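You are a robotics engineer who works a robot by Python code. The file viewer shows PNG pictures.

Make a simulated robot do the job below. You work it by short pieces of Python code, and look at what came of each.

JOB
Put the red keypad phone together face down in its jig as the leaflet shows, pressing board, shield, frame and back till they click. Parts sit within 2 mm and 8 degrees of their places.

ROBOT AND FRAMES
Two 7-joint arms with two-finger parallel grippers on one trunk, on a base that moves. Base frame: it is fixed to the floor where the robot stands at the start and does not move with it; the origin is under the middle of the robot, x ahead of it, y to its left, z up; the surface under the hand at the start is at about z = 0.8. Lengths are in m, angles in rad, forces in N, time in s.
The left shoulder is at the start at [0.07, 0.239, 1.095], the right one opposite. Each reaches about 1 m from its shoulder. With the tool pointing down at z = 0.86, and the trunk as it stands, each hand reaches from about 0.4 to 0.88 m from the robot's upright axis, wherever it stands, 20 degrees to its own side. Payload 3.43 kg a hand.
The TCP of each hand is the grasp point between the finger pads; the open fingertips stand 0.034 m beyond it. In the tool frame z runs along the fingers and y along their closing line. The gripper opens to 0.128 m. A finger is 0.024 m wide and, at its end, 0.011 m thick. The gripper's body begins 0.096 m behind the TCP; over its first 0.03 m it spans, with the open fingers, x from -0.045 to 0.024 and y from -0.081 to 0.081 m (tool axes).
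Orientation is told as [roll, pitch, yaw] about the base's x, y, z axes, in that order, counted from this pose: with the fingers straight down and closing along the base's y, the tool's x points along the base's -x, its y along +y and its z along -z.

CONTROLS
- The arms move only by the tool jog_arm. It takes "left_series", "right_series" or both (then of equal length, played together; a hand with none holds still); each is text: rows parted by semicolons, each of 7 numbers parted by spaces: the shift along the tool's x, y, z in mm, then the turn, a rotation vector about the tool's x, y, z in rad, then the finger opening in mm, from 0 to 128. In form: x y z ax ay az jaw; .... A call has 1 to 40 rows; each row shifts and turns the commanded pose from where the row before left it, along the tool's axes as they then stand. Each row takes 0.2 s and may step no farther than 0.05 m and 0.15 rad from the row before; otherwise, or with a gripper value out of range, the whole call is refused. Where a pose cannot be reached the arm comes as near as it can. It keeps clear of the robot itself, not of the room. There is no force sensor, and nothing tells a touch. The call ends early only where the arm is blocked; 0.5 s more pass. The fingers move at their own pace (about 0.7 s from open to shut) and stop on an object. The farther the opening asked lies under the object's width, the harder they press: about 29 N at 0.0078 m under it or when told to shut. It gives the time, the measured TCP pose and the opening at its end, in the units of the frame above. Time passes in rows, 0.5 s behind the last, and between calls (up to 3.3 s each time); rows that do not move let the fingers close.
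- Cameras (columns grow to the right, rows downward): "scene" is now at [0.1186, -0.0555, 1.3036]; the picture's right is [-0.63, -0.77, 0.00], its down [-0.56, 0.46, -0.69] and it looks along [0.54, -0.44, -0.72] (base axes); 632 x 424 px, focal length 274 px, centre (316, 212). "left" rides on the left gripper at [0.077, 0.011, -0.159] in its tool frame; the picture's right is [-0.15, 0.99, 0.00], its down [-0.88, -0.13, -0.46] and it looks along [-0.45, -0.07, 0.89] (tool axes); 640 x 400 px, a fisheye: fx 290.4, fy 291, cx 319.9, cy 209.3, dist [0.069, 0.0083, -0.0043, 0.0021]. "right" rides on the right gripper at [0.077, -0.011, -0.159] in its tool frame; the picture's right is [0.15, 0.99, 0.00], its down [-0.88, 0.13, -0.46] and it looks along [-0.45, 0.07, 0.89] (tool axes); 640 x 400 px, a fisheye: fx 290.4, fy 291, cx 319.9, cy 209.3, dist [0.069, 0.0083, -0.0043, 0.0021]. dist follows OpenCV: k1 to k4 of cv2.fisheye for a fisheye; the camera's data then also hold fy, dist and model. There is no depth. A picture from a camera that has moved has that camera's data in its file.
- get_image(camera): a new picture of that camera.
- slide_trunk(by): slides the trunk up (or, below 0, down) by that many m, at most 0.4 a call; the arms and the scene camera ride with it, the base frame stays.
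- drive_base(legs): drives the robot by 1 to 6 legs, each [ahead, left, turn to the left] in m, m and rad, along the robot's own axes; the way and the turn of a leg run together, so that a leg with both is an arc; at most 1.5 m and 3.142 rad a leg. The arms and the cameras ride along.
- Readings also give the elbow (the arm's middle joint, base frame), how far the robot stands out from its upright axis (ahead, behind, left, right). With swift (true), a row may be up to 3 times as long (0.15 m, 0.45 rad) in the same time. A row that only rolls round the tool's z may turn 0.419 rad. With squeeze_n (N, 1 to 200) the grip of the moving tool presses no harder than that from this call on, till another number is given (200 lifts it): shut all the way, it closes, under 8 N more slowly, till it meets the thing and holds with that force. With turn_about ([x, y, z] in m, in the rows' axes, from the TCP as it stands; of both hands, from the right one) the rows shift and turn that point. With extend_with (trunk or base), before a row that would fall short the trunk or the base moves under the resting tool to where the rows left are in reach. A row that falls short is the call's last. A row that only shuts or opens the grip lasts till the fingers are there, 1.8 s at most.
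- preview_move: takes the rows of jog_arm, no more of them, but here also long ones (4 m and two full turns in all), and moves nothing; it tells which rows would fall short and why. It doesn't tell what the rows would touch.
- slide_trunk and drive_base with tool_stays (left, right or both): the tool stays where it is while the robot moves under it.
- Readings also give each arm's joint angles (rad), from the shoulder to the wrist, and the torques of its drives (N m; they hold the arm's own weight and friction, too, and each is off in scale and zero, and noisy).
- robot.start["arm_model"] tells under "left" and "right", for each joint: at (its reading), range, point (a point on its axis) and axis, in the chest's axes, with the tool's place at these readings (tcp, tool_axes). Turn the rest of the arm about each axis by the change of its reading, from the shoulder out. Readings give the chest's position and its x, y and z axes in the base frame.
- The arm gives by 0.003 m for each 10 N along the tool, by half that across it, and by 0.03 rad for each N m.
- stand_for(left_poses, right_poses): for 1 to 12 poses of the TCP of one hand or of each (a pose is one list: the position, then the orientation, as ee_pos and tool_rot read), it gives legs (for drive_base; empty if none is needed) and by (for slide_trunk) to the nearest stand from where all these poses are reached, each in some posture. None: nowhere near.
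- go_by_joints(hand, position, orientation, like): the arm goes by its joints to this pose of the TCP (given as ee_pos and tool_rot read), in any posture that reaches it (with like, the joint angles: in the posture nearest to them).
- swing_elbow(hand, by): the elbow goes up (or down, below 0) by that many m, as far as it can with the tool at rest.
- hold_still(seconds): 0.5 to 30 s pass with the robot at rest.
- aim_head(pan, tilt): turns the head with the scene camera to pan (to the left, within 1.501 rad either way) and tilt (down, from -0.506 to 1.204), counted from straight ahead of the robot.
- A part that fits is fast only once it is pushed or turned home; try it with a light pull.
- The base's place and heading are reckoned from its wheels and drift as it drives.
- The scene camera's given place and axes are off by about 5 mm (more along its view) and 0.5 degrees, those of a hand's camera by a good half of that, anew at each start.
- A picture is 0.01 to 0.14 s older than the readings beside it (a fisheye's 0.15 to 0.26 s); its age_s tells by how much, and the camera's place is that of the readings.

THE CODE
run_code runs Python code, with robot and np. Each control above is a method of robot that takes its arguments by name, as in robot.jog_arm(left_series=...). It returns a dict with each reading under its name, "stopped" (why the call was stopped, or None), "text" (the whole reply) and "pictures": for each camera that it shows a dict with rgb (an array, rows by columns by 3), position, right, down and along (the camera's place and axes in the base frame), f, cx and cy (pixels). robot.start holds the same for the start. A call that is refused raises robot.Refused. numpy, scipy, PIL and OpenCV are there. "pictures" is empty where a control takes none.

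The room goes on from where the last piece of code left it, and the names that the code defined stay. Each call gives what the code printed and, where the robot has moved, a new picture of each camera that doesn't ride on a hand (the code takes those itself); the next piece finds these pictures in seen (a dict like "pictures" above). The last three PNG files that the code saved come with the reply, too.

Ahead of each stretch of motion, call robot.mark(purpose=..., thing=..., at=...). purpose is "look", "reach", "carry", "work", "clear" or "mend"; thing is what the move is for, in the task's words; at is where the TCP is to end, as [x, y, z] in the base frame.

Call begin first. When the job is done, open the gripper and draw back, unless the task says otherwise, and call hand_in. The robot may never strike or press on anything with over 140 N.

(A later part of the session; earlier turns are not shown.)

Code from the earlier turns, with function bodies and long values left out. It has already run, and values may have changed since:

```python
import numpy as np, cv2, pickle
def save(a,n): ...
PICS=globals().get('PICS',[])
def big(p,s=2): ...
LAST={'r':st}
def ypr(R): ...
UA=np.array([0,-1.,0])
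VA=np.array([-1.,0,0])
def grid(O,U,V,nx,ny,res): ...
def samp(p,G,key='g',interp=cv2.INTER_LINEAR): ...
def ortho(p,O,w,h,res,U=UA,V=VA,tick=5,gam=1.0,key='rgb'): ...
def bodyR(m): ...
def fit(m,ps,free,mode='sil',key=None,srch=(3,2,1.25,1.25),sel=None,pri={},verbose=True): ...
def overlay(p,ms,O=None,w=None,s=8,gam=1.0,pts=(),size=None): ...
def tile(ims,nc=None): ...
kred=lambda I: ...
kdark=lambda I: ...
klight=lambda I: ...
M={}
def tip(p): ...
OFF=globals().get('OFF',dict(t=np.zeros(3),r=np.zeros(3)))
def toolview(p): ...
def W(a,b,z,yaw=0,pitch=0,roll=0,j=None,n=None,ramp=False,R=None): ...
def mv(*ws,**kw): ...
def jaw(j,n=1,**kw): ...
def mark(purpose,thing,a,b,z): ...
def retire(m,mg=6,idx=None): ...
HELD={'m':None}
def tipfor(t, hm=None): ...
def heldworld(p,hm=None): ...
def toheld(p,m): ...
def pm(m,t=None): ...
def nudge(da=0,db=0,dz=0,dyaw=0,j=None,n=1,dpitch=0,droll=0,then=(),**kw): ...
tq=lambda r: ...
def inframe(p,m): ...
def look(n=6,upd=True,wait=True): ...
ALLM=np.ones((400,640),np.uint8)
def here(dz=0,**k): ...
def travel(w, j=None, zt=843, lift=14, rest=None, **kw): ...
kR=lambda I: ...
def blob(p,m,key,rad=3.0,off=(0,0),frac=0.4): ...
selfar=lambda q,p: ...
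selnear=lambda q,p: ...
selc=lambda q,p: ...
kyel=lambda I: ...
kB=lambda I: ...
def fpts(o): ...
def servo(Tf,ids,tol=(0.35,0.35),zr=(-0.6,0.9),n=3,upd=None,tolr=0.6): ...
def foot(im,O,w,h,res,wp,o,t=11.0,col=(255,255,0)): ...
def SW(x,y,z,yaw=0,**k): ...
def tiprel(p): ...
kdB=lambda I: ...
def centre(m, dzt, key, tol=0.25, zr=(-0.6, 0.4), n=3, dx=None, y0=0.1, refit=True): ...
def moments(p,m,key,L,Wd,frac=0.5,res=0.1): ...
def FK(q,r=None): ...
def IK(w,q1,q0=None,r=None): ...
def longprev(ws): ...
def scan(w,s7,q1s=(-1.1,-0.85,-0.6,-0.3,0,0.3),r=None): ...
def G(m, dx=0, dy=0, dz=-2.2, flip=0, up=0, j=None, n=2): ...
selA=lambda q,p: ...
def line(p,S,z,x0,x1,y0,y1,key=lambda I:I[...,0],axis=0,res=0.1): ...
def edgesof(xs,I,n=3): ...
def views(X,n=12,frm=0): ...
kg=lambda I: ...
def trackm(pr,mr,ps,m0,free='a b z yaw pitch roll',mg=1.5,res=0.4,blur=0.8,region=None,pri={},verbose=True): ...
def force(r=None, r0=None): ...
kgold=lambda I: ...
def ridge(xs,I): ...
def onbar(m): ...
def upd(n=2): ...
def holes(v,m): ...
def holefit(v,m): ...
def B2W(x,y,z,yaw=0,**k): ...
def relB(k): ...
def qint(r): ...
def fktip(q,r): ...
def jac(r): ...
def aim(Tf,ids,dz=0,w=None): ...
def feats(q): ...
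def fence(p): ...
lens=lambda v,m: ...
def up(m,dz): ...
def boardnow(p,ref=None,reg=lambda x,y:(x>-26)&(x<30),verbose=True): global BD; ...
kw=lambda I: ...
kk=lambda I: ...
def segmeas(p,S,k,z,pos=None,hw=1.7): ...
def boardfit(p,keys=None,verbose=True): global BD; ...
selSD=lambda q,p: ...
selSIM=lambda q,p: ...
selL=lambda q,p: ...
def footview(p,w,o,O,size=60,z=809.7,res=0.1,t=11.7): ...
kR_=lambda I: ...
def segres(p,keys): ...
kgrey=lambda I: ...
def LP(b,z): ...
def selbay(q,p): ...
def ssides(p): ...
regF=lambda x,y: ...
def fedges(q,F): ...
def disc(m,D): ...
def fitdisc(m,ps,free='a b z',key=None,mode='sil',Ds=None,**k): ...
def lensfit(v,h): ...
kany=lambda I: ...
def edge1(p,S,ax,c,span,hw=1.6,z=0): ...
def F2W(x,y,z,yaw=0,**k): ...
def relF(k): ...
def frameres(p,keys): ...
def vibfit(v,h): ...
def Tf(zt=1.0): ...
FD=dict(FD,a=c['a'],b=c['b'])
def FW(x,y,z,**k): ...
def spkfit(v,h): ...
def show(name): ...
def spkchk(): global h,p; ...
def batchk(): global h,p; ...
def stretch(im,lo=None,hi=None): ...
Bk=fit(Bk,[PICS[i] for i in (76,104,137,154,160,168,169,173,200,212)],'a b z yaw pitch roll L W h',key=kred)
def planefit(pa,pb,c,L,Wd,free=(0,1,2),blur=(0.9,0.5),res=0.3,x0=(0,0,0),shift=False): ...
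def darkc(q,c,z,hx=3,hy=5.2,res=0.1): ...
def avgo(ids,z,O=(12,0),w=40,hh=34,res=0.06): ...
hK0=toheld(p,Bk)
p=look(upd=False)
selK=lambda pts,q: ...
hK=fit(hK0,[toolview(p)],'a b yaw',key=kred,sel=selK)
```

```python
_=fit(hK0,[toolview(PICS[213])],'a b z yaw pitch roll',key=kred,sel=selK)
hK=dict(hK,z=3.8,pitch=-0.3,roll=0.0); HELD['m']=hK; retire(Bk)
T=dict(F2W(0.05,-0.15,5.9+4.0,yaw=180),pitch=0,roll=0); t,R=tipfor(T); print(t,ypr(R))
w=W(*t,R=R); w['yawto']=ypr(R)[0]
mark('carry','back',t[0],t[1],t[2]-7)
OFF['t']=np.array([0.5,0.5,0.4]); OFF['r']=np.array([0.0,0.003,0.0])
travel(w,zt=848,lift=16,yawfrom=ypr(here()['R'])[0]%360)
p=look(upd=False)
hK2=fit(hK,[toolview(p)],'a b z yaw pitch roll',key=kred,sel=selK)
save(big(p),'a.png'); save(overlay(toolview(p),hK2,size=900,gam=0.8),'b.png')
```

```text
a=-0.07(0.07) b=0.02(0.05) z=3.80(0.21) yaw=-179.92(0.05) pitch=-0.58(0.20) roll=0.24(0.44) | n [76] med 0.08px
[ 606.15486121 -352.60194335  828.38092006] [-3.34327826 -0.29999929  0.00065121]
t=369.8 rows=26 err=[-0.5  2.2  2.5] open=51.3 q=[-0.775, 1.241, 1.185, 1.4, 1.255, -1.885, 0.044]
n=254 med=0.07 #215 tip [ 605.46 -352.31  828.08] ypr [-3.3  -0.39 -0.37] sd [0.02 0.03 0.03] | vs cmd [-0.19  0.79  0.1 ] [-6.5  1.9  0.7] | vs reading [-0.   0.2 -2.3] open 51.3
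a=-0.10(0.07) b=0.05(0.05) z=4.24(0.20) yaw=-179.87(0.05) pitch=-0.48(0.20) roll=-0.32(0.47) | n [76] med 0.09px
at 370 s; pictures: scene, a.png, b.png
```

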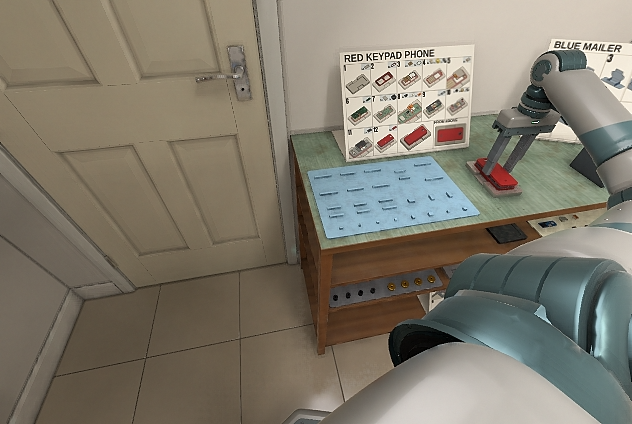

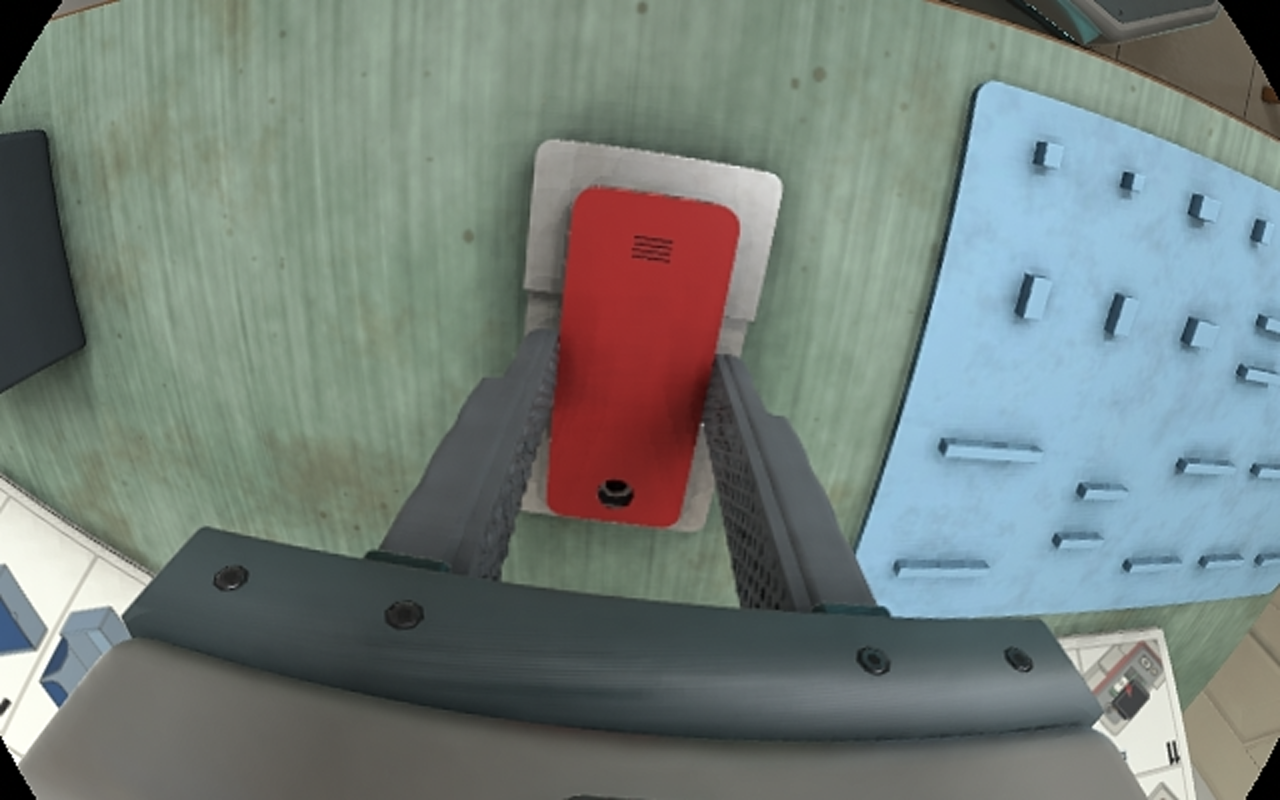

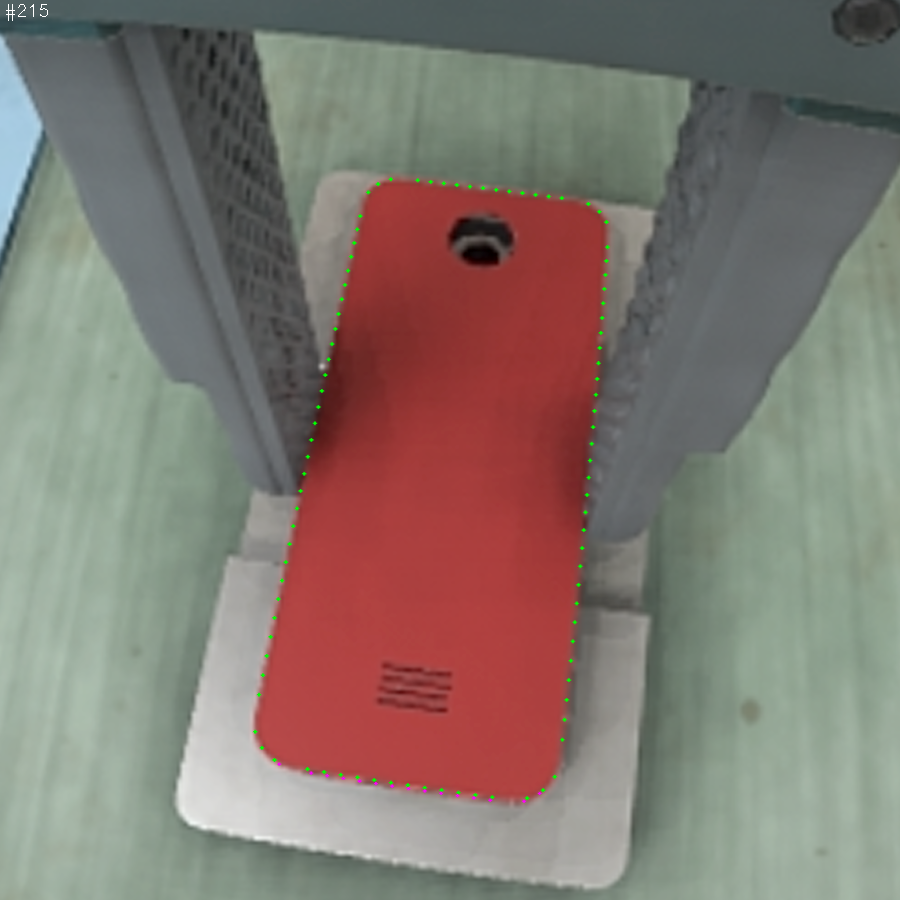

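```python
hK=dict(hK,a=-0.25,b=0.06,z=3.95,yaw=-179.88,pitch=0.0,roll=0.0); HELD['m']=hK
relF(heldworld(p))
J0=dict(M['jig'],a=606.5,b=-352.6,yaw=-3.2,h=0)
selJ=lambda pts,q:(pts[:,0]<-30)
for i in (166,167,215):
    Jm=fit(J0,[dict(PICS[i],mask=PICS[i]['mask0'])],'a b yaw',key=klight,sel=selJ,mode='top')
Fm=dict(FD,L=117.4,W=47.4,h=0,r=M['frame'].get('r',6))
for i in (167,174,175):
    q=PICS[i]
    print(i,'far',edge1(q,FD,0,58.5,(-15,15),hw=1.0),'near',edge1(q,FD,0,-58.5,(-15,15),hw=1.0),'right',[edge1(q,FD,1,-23.5,r_,hw=1.0) for r_ in ((-15,15),(-50,-30))],'left',[edge1(q,FD,1,23.5,r_,hw=1.0) for r_ in ((-15,15),(-50,-30))])
save(tile([overlay(PICS[167],Jm,size=700),overlay(p,Jm,size=700)]),'a.png')
```

```text
in shell frame [-1.03  0.01  9.74] yaw -179.96 pitch 0.39 roll 0.37
a=606.99(0.07) b=-352.85(0.17) yaw=-3.29(0.19) | n [22] med 0.15px
a=606.99(0.07) b=-352.92(0.17) yaw=-3.33(0.19) | n [22] med 0.12px
a=606.99(0.07) b=-352.86(0.17) yaw=-3.21(0.20) | n [22] med 0.11px
167 far (58.9, 42) near (-58.48, 66) right [(-23.97, 80), (-23.86, 101)] left [(23.44, 53), (23.57, 64)]
174 far (58.97, 19) near (-59.28, 107) right [(-23.88, 85), (-23.85, 106)] left [(23.58, 68), (23.6, 69)]
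175 far (58.98, 18) near (-59.29, 93) right [(-23.9, 82), (-23.86, 100)] left [(23.58, 65), (23.61, 67)]
at 370 s; pictures: a.png
```

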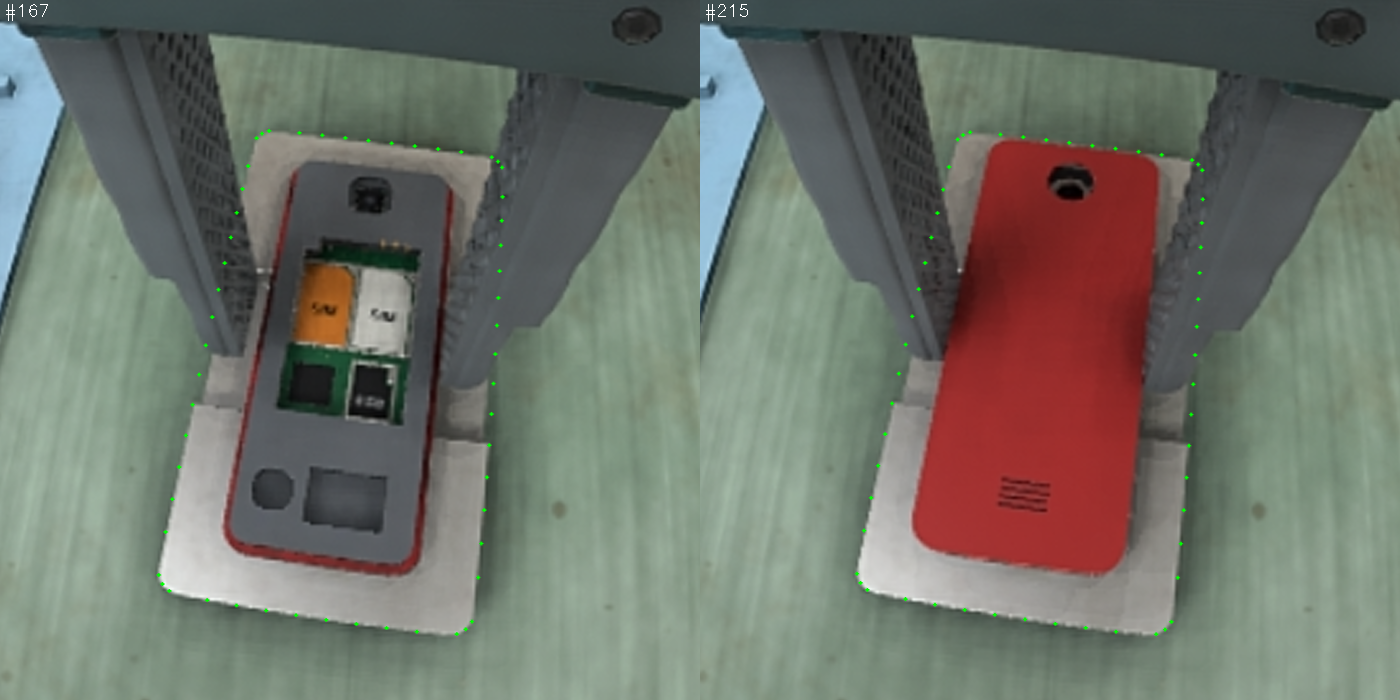

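```python
def backchk():
    global p,hK2
    p=look(upd=False)
    hK2=fit(hK,[toolview(p)],'a b z yaw pitch roll',key=kred,sel=selK)
    relF(heldworld(p))
    fit(J0,[dict(p,mask=p['mask0'])],'a b yaw',key=klight,sel=selJ,mode='top')
    save(overlay(p,heldworld(p),size=900,gam=0.8),'b.png')
nudge(0.7,-0.25,-2.7,dpitch=0.35,droll=0.3)
backchk()
```

```text
t=371.0 rows=1 err=[-1.   1.3  3.3] open=51.3 q=[-0.773, 1.248, 1.175, 1.381, 1.265, -1.883, 0.035]
n=260 med=0.07 #216 tip [ 606.08 -352.19  826.43] ypr [-3.29  0.13  0.22] sd [0.02 0.03 0.03] | vs cmd [-0.27  1.17  1.15] [-1.   4.2  0.9] | vs reading [ 0.4  0.  -1.5] open 51.3
a=-0.13(0.06) b=0.03(0.05) z=4.28(0.20) yaw=-179.87(0.05) pitch=-0.45(0.19) roll=-0.59(0.46) | n [76] med 0.09px
in shell frame [-0.38  0.13  8.1 ] yaw -179.95 pitch -0.13 roll -0.22
a=606.99(0.06) b=-352.89(0.17) yaw=-3.28(0.20) | n [22] med 0.10px
at 371 s; pictures: scene, b.png
```

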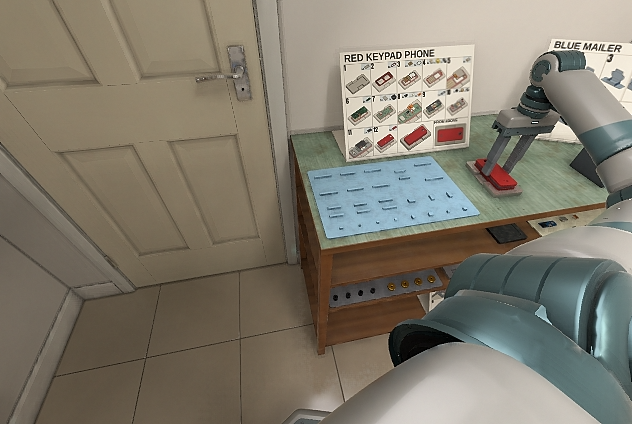

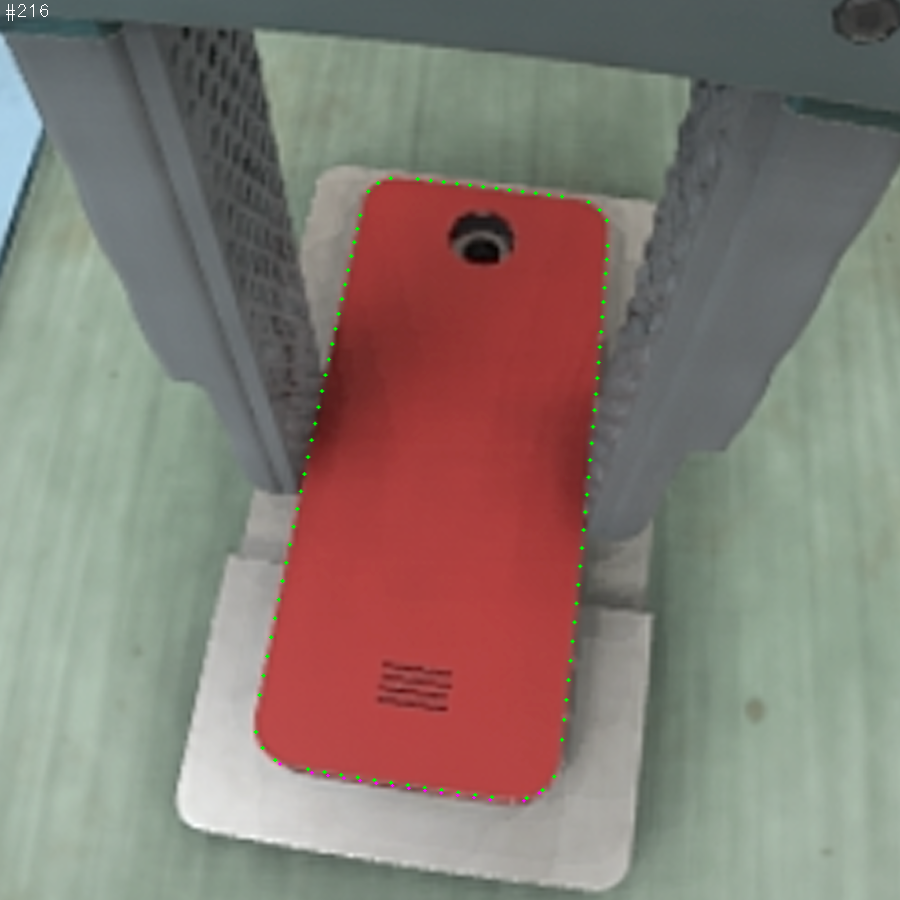

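```python
nudge(0.25,-0.3,-1.3)
backchk()
```

```text
t=372.0 rows=1 err=[1.2 1.8 2.9] open=51.3 q=[-0.771, 1.25, 1.169, 1.375, 1.265, -1.878, 0.033]
n=262 med=0.07 #217 tip [ 607.34 -352.54  824.82] ypr [-3.29  0.13  0.21] sd [0.02 0.03 0.03] | vs cmd [0.73 1.11 0.84] [-1.1  4.1  1. ] | vs reading [-0.2 -0.3 -1.8] open 51.3
a=-0.51(0.14) b=0.05(0.05) z=4.41(0.20) yaw=-179.86(0.05) pitch=-0.14(0.24) roll=-0.35(0.46) | n [76] med 0.08px
in shell frame [ 0.89 -0.16  6.49] yaw -179.95 pitch -0.13 roll -0.21
a=606.99(0.07) b=-352.95(0.17) yaw=-3.34(0.20) | n [22] med 0.17px
at 372 s; pictures: scene, b.png
```

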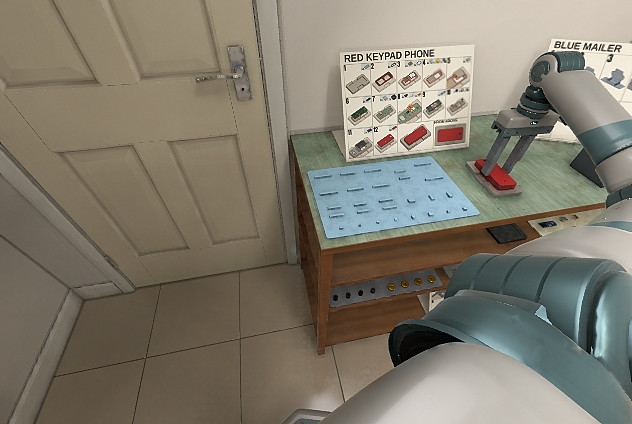

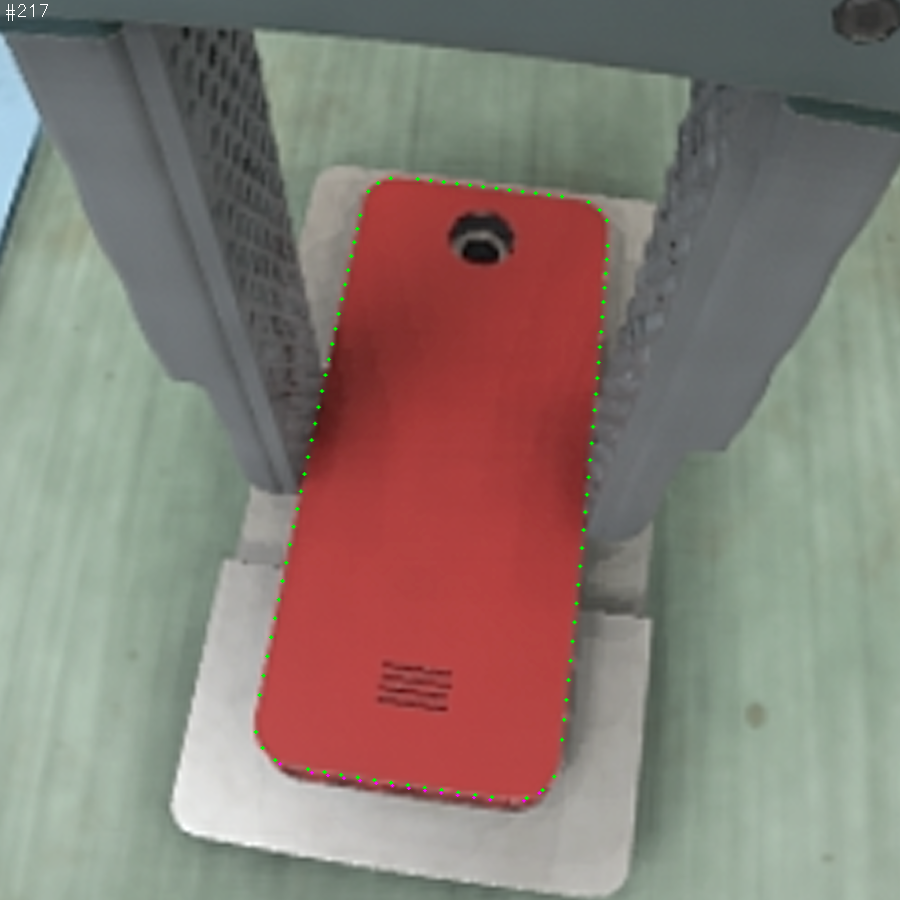

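```python
nudge(-0.75,0.05,-0.3)
backchk()
```

```text
t=373.1 rows=1 err=[1.3 1.7 2.2] open=51.3 q=[-0.771, 1.246, 1.169, 1.382, 1.264, -1.876, 0.038]
n=260 med=0.06 #218 tip [ 606.87 -351.85  824.47] ypr [-3.37  0.03  0.13] sd [0.02 0.02 0.03] | vs cmd [1.02 1.75 0.79] [-2.6  2.5 -0.4] | vs reading [-0.1  0.2 -1.3] open 51.3
a=-0.88(0.08) b=-0.00(0.05) z=4.37(0.20) yaw=-179.87(0.06) pitch=0.30(0.21) roll=-0.51(0.47) | n [76] med 0.13px
in shell frame [0.38 0.51 6.14] yaw 179.97 pitch -0.03 roll -0.13
a=606.96(0.07) b=-352.99(0.17) yaw=-3.40(0.20) | n [22] med 0.18px
at 374 s; pictures: scene, b.png
```

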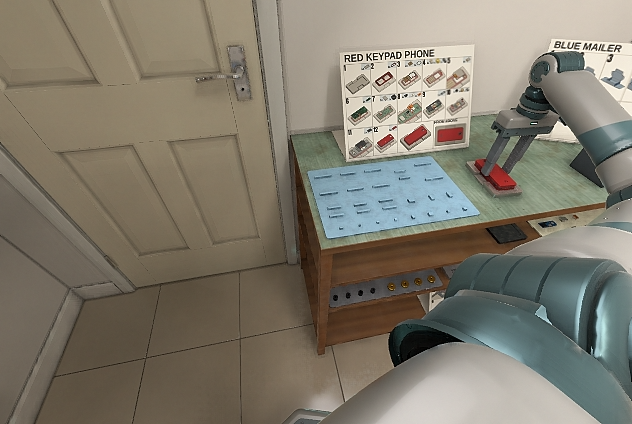

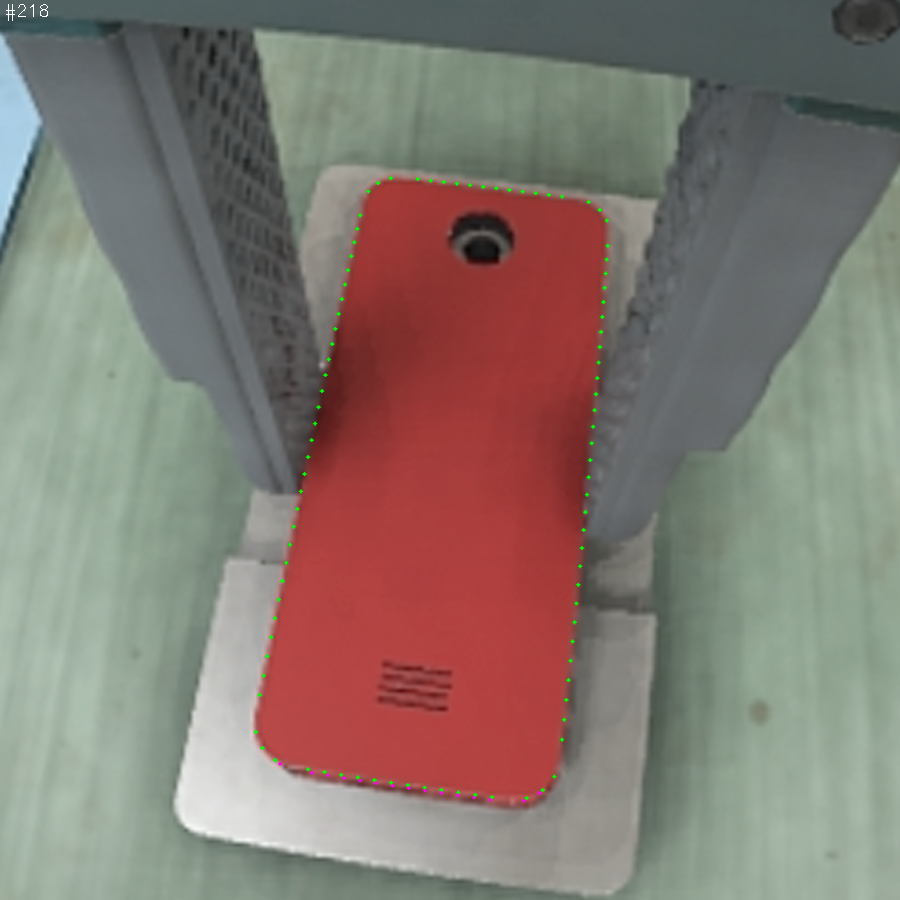

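```python
nudge(-0.1,-0.75,-0.05)
backchk()
```

```text
t=374.2 rows=1 err=[1.7 2.3 1.2] open=51.3 q=[-0.771, 1.248, 1.168, 1.375, 1.265, -1.876, 0.031]
n=264 med=0.06 #219 tip [ 607.04 -352.84  824.33] ypr [-3.28  0.14  0.21] sd [0.02 0.02 0.03] | vs cmd [1.29 1.51 0.7 ] [-1.1  4.4  1.1] | vs reading [-0.3 -0.3 -1.7] open 51.3
a=-1.17(0.08) b=0.04(0.05) z=4.44(0.21) yaw=-179.89(0.06) pitch=0.58(0.21) roll=-0.30(0.46) | n [76] med 0.11px
in shell frame [ 0.61 -0.47  6.  ] yaw -179.94 pitch -0.14 roll -0.21
a=607.02(0.06) b=-352.84(0.17) yaw=-3.24(0.20) | n [22] med 0.12px
at 375 s; pictures: scene, b.png
```

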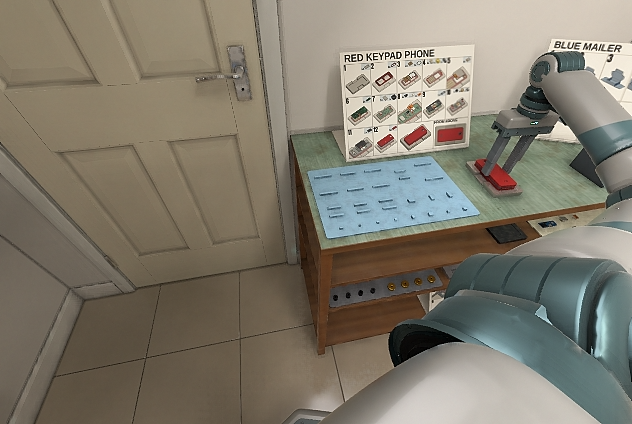

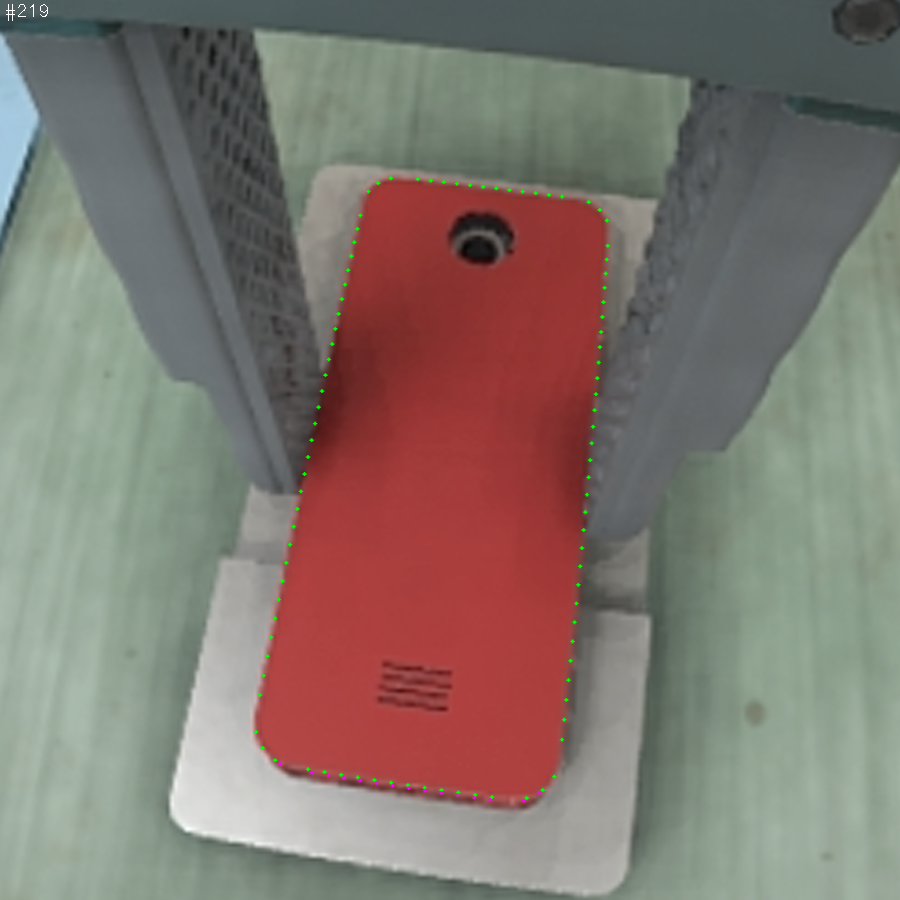

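```python
def backchk():
    global p,hK2
    p=look(upd=False)
    hK2=trackm(toolview(PICS[215]),hK,[toolview(p)],hK,free='a b pitch',mg=4,res=0.4,region=lambda x,y:((np.abs(x-46)<8)&(np.abs(y)<9)),pri={'pitch':0.05})
    selF=lambda pts,q:(pts[:,0]<-16)
    fit(hK,[toolview(p)],'a b',key=kred,sel=selF)
    relF(heldworld(p))
    fit(J0,[dict(p,mask=p['mask0'])],'a b yaw',key=klight,sel=selJ,mode='top')
    save(overlay(p,heldworld(p),size=900,gam=0.8),'b.png')
fit(hK,[toolview(PICS[215])],'a b',key=kred,sel=lambda pts,q:(pts[:,0]<-16))
nudge(-0.4,0.1,-0.5)
backchk()
```

```text
a=-0.28(0.08) b=0.09(0.05) | n [38] med 0.07px
t=375.3 rows=1 err=[1.4 1.9 2.7] open=51.3 q=[-0.771, 1.246, 1.169, 1.377, 1.264, -1.876, 0.033]
n=267 med=0.07 #220 tip [ 606.36 -352.88  823.84] ypr [-3.3   0.13  0.22] sd [0.02 0.02 0.03] | vs cmd [1.01 1.37 0.71] [-1.   4.2  0.8] | vs reading [ 0.6 -0.6 -0.8] open 51.3
track rms 0.05 n 1800 a=-0.25 b=0.06 z=3.95 yaw=-179.88 pitch=-0.00 roll=0.00 
a=-0.34(0.08) b=0.11(0.05) | n [38] med 0.07px
in shell frame [-0.07 -0.55  5.51] yaw -179.96 pitch -0.13 roll -0.22
a=606.98(0.07) b=-352.89(0.17) yaw=-3.27(0.20) | n [22] med 0.14px
at 376 s; pictures: scene, b.png
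```

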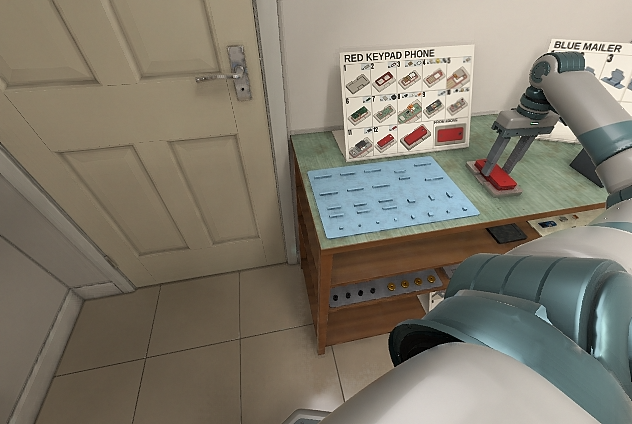

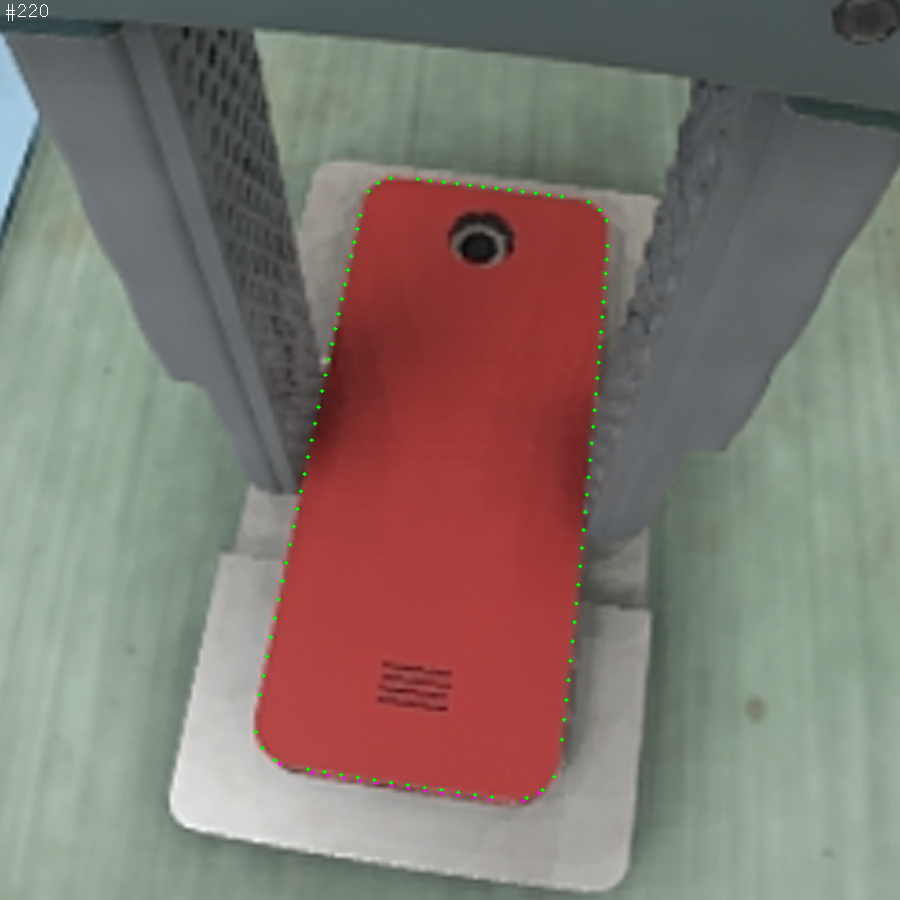

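```python
nudge(0.1,0.25,-1.5)
backchk()
print(force(None,PICS[217]['rd']))
```

```text
t=376.3 rows=1 err=[0.5 2.3 1.8] open=51.3 q=[-0.771, 1.243, 1.169, 1.381, 1.262, -1.874, 0.033]
n=265 med=0.07 #221 tip [ 606.26 -352.83  822.5 ] ypr [-3.34 -0.06  0.23] sd [0.02 0.02 0.03] | vs cmd [0.81 1.18 0.87] [-1.1  0.9  0.1] | vs reading [-0.5 -0.8 -1. ] open 51.3
track rms 0.05 n 1800 a=-0.25 b=0.06 z=3.95 yaw=-179.88 pitch=-0.00 roll=0.00 
a=-0.35(0.08) b=0.09(0.05) | n [38] med 0.06px
in shell frame [-0.18 -0.5   4.17] yaw -180.0 pitch 0.06 roll -0.23
a=606.97(0.07) b=-352.85(0.17) yaw=-3.24(0.20) | n [22] med 0.17px
[ 2.3 -1.2  1.4]
at 377 s; pictures: scene, b.png
```

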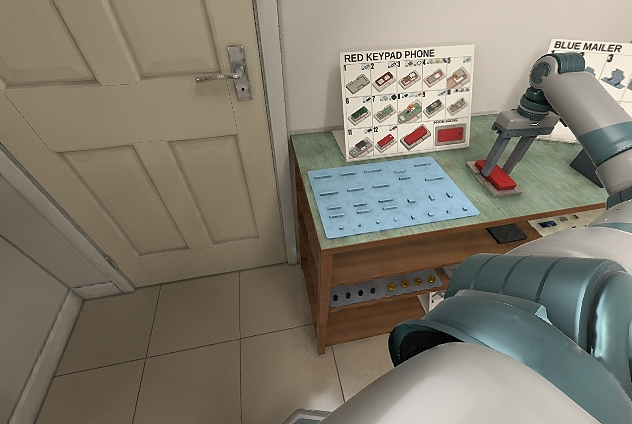

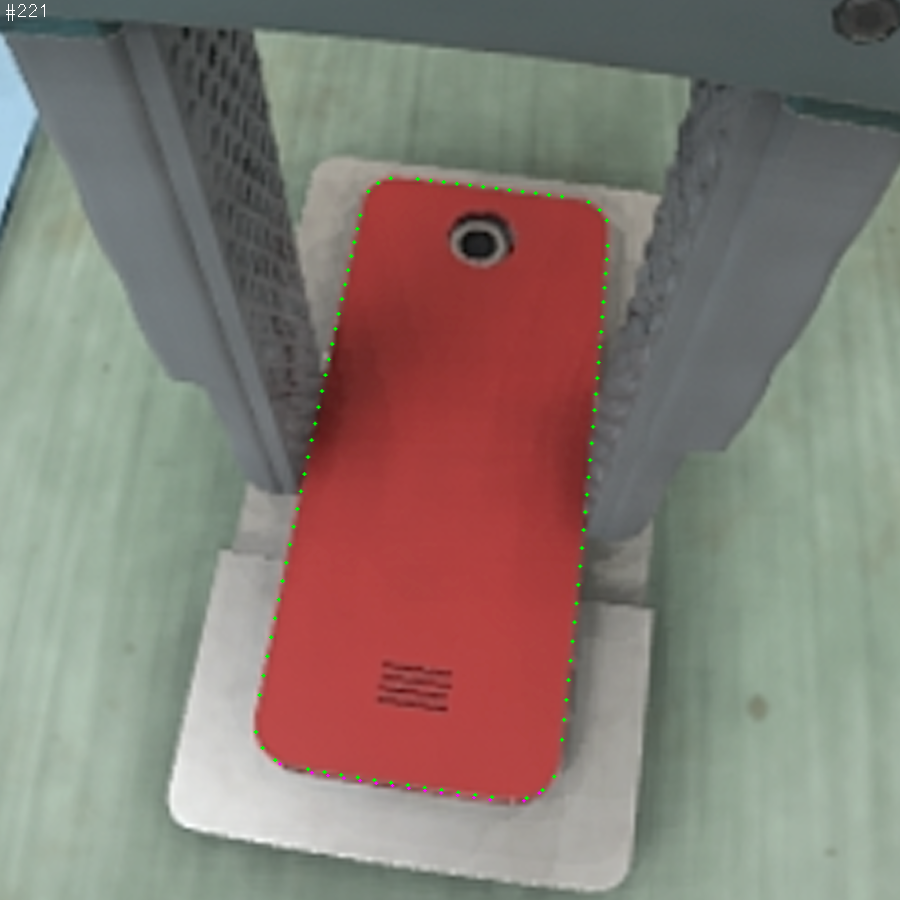

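```python
nudge(0.15,0.15,-1.6)
backchk()
print(force(None,PICS[221]['rd']))
```

```text
t=377.4 rows=1 err=[ 0.7 -1.   2.7] open=51.3 q=[-0.77, 1.243, 1.164, 1.377, 1.264, -1.871, 0.033]
n=261 med=0.07 #222 tip [ 606.29 -352.98  820.96] ypr [-3.32  0.14  0.25] sd [0.02 0.02 0.03] | vs cmd [0.68 0.87 0.93] [-0.5  4.3  0.5] | vs reading [ 0.4  1.3 -1.6] open 51.3
track rms 0.06 n 1800 a=-0.25 b=0.05 z=3.95 yaw=-179.88 pitch=0.00 roll=0.00 
a=-0.33(0.08) b=0.09(0.05) | n [38] med 0.07px
in shell frame [-0.14 -0.66  2.63] yaw -179.98 pitch -0.14 roll -0.25
a=606.98(0.07) b=-352.86(0.18) yaw=-3.22(0.20) | n [22] med 0.18px
[-2.5  0.5 -0.7]
at 378 s; pictures: scene, b.png
```

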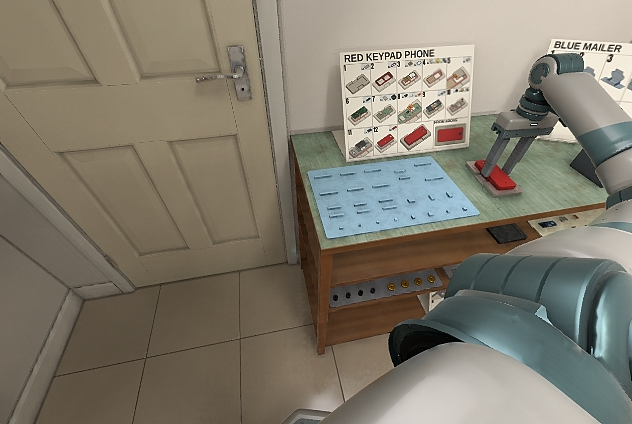

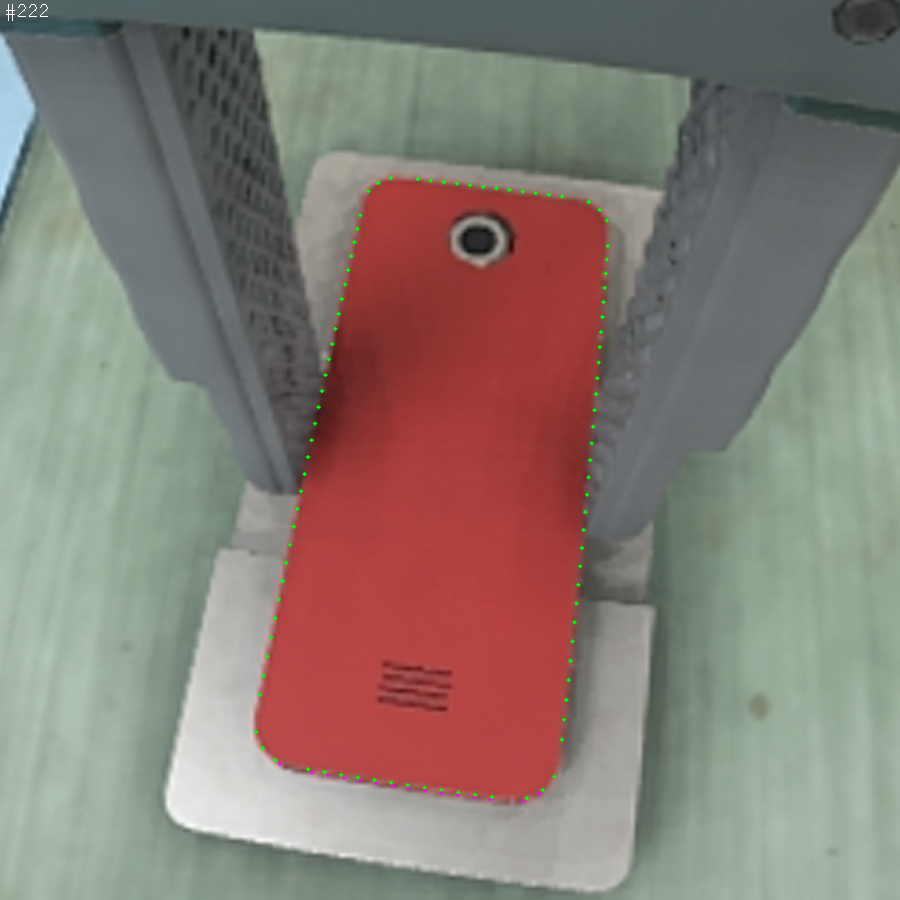

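```python
pK=p; Kw=heldworld(p)
jaw(57,squeeze_n=200); HELD['m']=None
p=look(upd=False)
def covm(q,ref=None,mr=None,m0=None):
    ref=ref or pK; mr=mr or Kw; m0=m0 or Kw
    f=lambda qq,mm:fit(mm,[dict(qq,mask=qq['mask0'])],'a b z yaw pitch',key=kred,sel=lambda pts,q_:(np.abs(pts[:,0])>16)&(pts[:,0]<52),verbose=False)
    return f(q,m0)
for q in (pK,p): relF(covm(q))
def ringrel(q,z):
    # lens ring's dark centre and grille patch as seen on a level plane
    qq=dict(q,mask=ALLM); m=fit(disc(dict(F2W(48.3,-0.2,1.5),h=0,ns=(0,0,5),al=0.5,L=8,W=8,r=4),8.0),[qq],'a b',key=kdark,mode='top',verbose=False); return relF(m)
ringrel(pK,0); ringrel(p,0)
g=trackm(dict(pK,mask=ALLM),Kw,[dict(p,mask=ALLM)],Kw,free='a b',mg=4,region=lambda x,y:((np.abs(x-46)<8)&(np.abs(y)<9))); relF(g)
save(overlay(p,Kw,size=900,gam=0.8),'b.png')
```

```text
t=378.7 open=57.4 stopped=None
n=255 med=0.07 #223 tip [ 606.16 -352.16  821.  ] ypr [-3.31  0.23  0.26] sd [0.02 0.02 0.03] | vs cmd [0.55 1.69 0.97] [-0.1  5.9  0.6] | vs reading [ 0.1 -0.6 -1. ] open 57.4
in shell frame [-0.19 -0.64  2.96] yaw -179.96 pitch -0.49 roll -0.25
in shell frame [-0.33 -0.53  2.73] yaw 179.88 pitch 0.09 roll -0.25
in shell frame [47.63  0.17  1.5 ] yaw 3.22 pitch 0 roll 0
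in shell frame [47.65  0.17  1.5 ] yaw 3.22 pitch 0 roll 0
track rms 0.22 n 1800 a=605.96 b=-352.39 z=824.91 yaw=176.80 pitch=-0.14 roll=-0.25 
in shell frame [-0.25 -0.13  2.63] yaw -179.98 pitch -0.14 roll -0.25
at 379 s; pictures: scene, b.png
```

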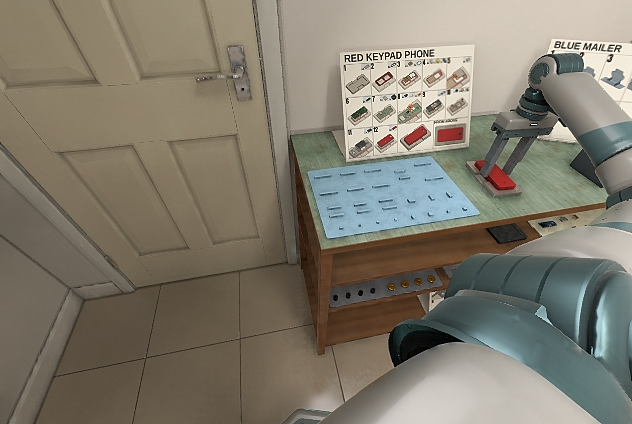

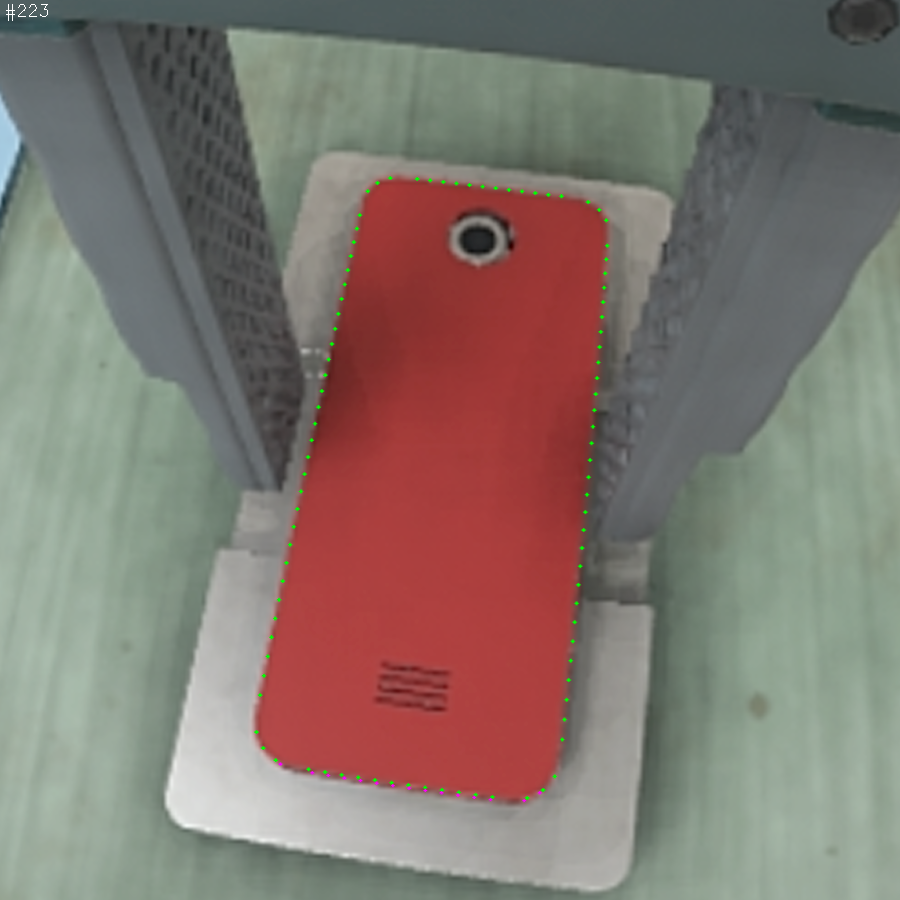

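```python
ims=[ortho(inframe(PICS[i],FD),np.array([48.3,-0.2,z]),22,22,0.045,tick=2,gam=0.8) for i,z in ((221,3.5),(222,2.2),(223,2.2))]
ims+=[ortho(inframe(PICS[i],Bk),np.array([-48.3,0,0.]),22,22,0.045,tick=2,gam=0.8) for i in (213,76,154)]
save(tile(ims,3),'a.png')
for i in (222,223):
    q=inframe(PICS[i],FD)
    I=samp(q,grid(np.array([47.6,-0.2,2.0]),UA,VA,81,10,0.2),'rgb',cv2.INTER_CUBIC).astype(float).mean(0)
    print(i); print(np.c_[(-0.2-(np.arange(81)-40)*0.2),I][list(range(0,14,1))+list(range(66,81,1))].round(1))
```

```text
222
[[  7.8 131.   39.7  37.4]
 [  7.6 128.5  41.   38.3]
 [  7.4 125.6  42.   39.2]
 [  7.2 123.2  42.9  40.3]
 [  7.  120.   45.2  42.2]
 [  6.8 115.4  48.3  44.8]
 [  6.6 109.4  49.4  45.2]
 [  6.4 104.1  50.4  45.5]
 [  6.2 101.8  55.6  50.2]
 [  6.  105.4  67.7  61.9]
 [  5.8 115.7  84.8  78.7]
 [  5.6 128.5 102.4  96.5]
 [  5.4 138.2 117.7 111.7]
 [  5.2 141.3 126.6 120.7]
 [ -5.4  98.5  90.6  84.3]
 [ -5.6  84.9  75.5  70.1]
 [ -5.8  73.6  62.7  57.7]
 [ -6.   63.1  49.2  44.8]
 [ -6.2  52.2  33.3  29.8]
 [ -6.4  44.1  20.7  17.8]
 [ -6.6  40.4  12.5   9.7]
 [ -6.8  43.4   8.4   6.3]
 [ -7.   54.1  10.6   8.8]
 [ -7.2  70.5  19.7  18.5]
 [ -7.4  89.3  31.8  30.7]
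 [ -7.6 107.2  41.7  40.8]
 [ -7.8 119.8  46.4  45.5]
 [ -8.  124.8  46.4  45.4]
 [ -8.2 127.1  44.2  43.1]]
223
[[  7.8 124.1  36.   34.2]
 [  7.6 121.3  36.6  34.5]
 [  7.4 118.2  37.   34.9]
 [  7.2 115.2  37.5  34.6]
 [  7.  111.1  39.1  35.9]
 [  6.8 106.   41.2  37.3]
 [  6.6 100.5  42.3  38.2]
 [  6.4  96.8  45.2  41. ]
 [  6.2  96.2  52.8  48.1]
 [  6.   99.6  64.6  59.2]
 [  5.8 106.2  77.6  71.9]
 [  5.6 113.5  90.2  84. ]
 [  5.4 118.9 101.8  95.2]
 [  5.2 122.5 110.5 103.7]
 [ -5.4  89.3  84.8  80. ]
 [ -5.6  75.   69.8  65.5]
 [ -5.8  62.1  55.8  52. ]
 [ -6.   50.6  41.1  38.1]
 [ -6.2  42.1  28.5  26.2]
 [ -6.4  37.4  20.1  18.4]
 [ -6.6  36.8  14.5  13.6]
 [ -6.8  41.2  11.9  11.7]
 [ -7.   50.   12.6  12.5]
 [ -7.2  62.5  18.1  17.3]
 [ -7.4  77.8  26.   25.1]
 [ -7.6  93.3  33.1  31.4]
 [ -7.8 104.5  36.7  34.9]
 [ -8.  111.2  38.   36. ]
 [ -8.2 116.7  38.6  36.7]]
at 379 s; pictures: a.png
```

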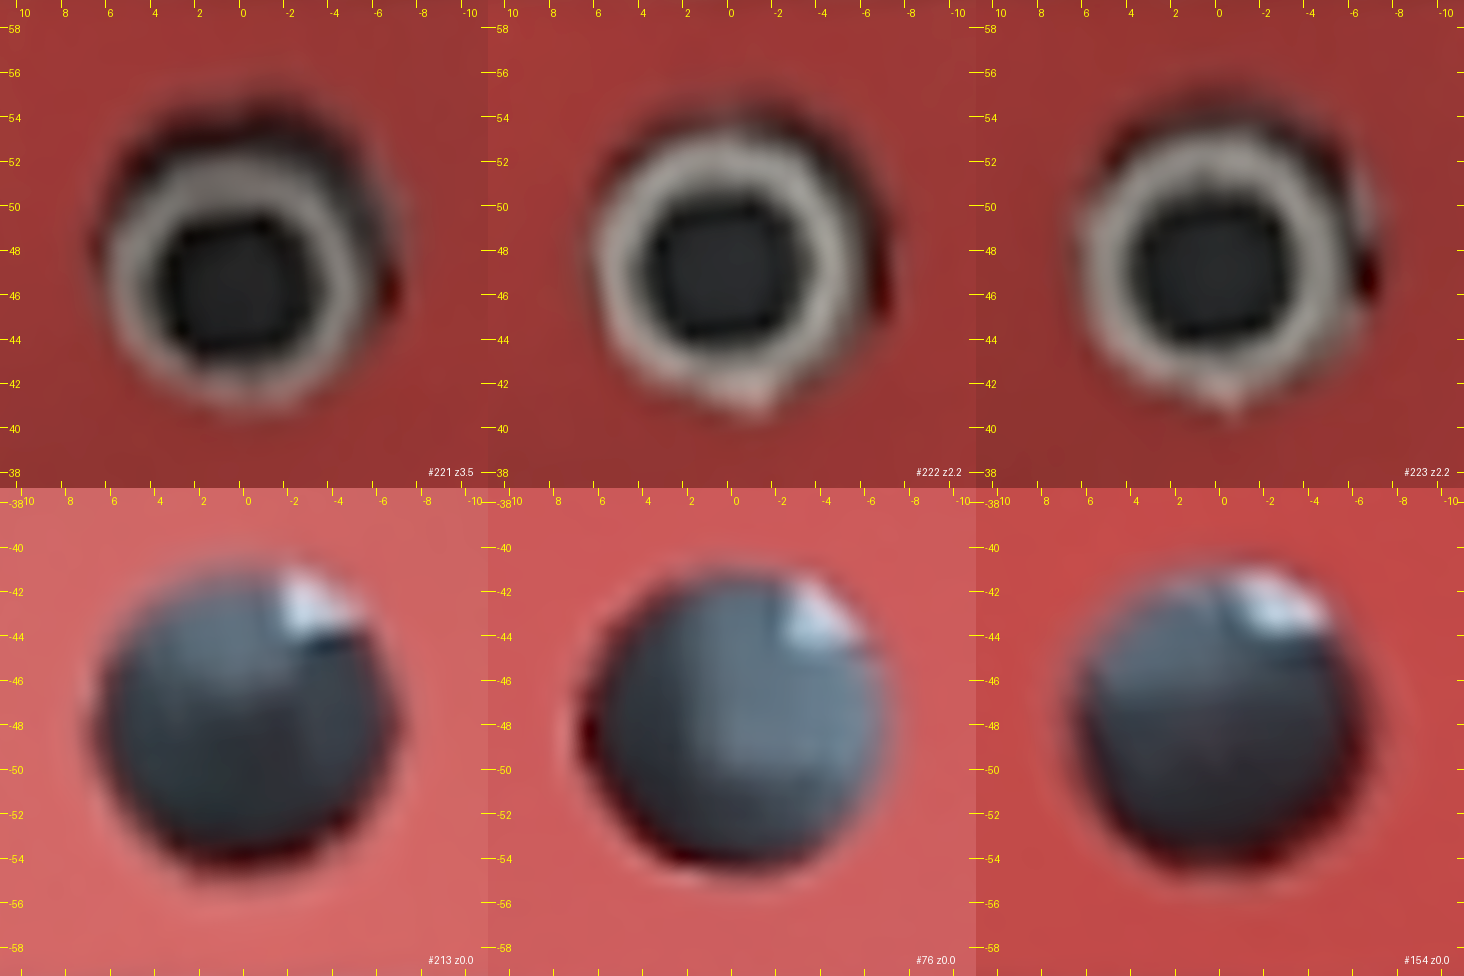

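```python
pK0=p
c=F2W(0,-0.3,0)
mark('work','back',c['a'],c['b'],824.0)
nudge(0,0,8.5)
jaw(18)
r0=LAST['r']
OFF['t']=np.array([0.6,1.1,0.8])
mv(W(c['a'],c['b'],825.2,yaw=-3.25,n=1),W(c['a'],c['b'],815.8,yaw=-3.25,n=4),rest=1)
p=look(upd=False)
print(force(None,r0))
relF(covm(p)); 
save(overlay(p,Kw,size=900,gam=0.8),'b.png')
```

```text
t=379.8 rows=1 err=[1.3 1.9 2. ] open=57.4 q=[-0.766, 1.25, 1.176, 1.377, 1.262, -1.892, 0.033]
t=380.6 open=18.4 stopped=None
t=381.8 rows=6 err=[-0.1  2.  10.6] open=18.4 q=[-0.763, 1.244, 1.157, 1.379, 1.258, -1.871, 0.035]
n=264 med=0.07 #224 tip [ 606.39 -351.89  823.8 ] ypr [-3.31 -0.14 -0.16] sd [0.02 0.02 0.03] | vs cmd [0.78 1.79 8.8 ] [-2.9  0.7 -1.1] | vs reading [ 0.2 -0.1 -1.4] open 18.4
[-2.9 -3.6 17.7]
in shell frame [-0.59 -0.27  1.64] yaw 179.9 pitch 0.61 roll -0.25
at 382 s; pictures: scene, b.png
```

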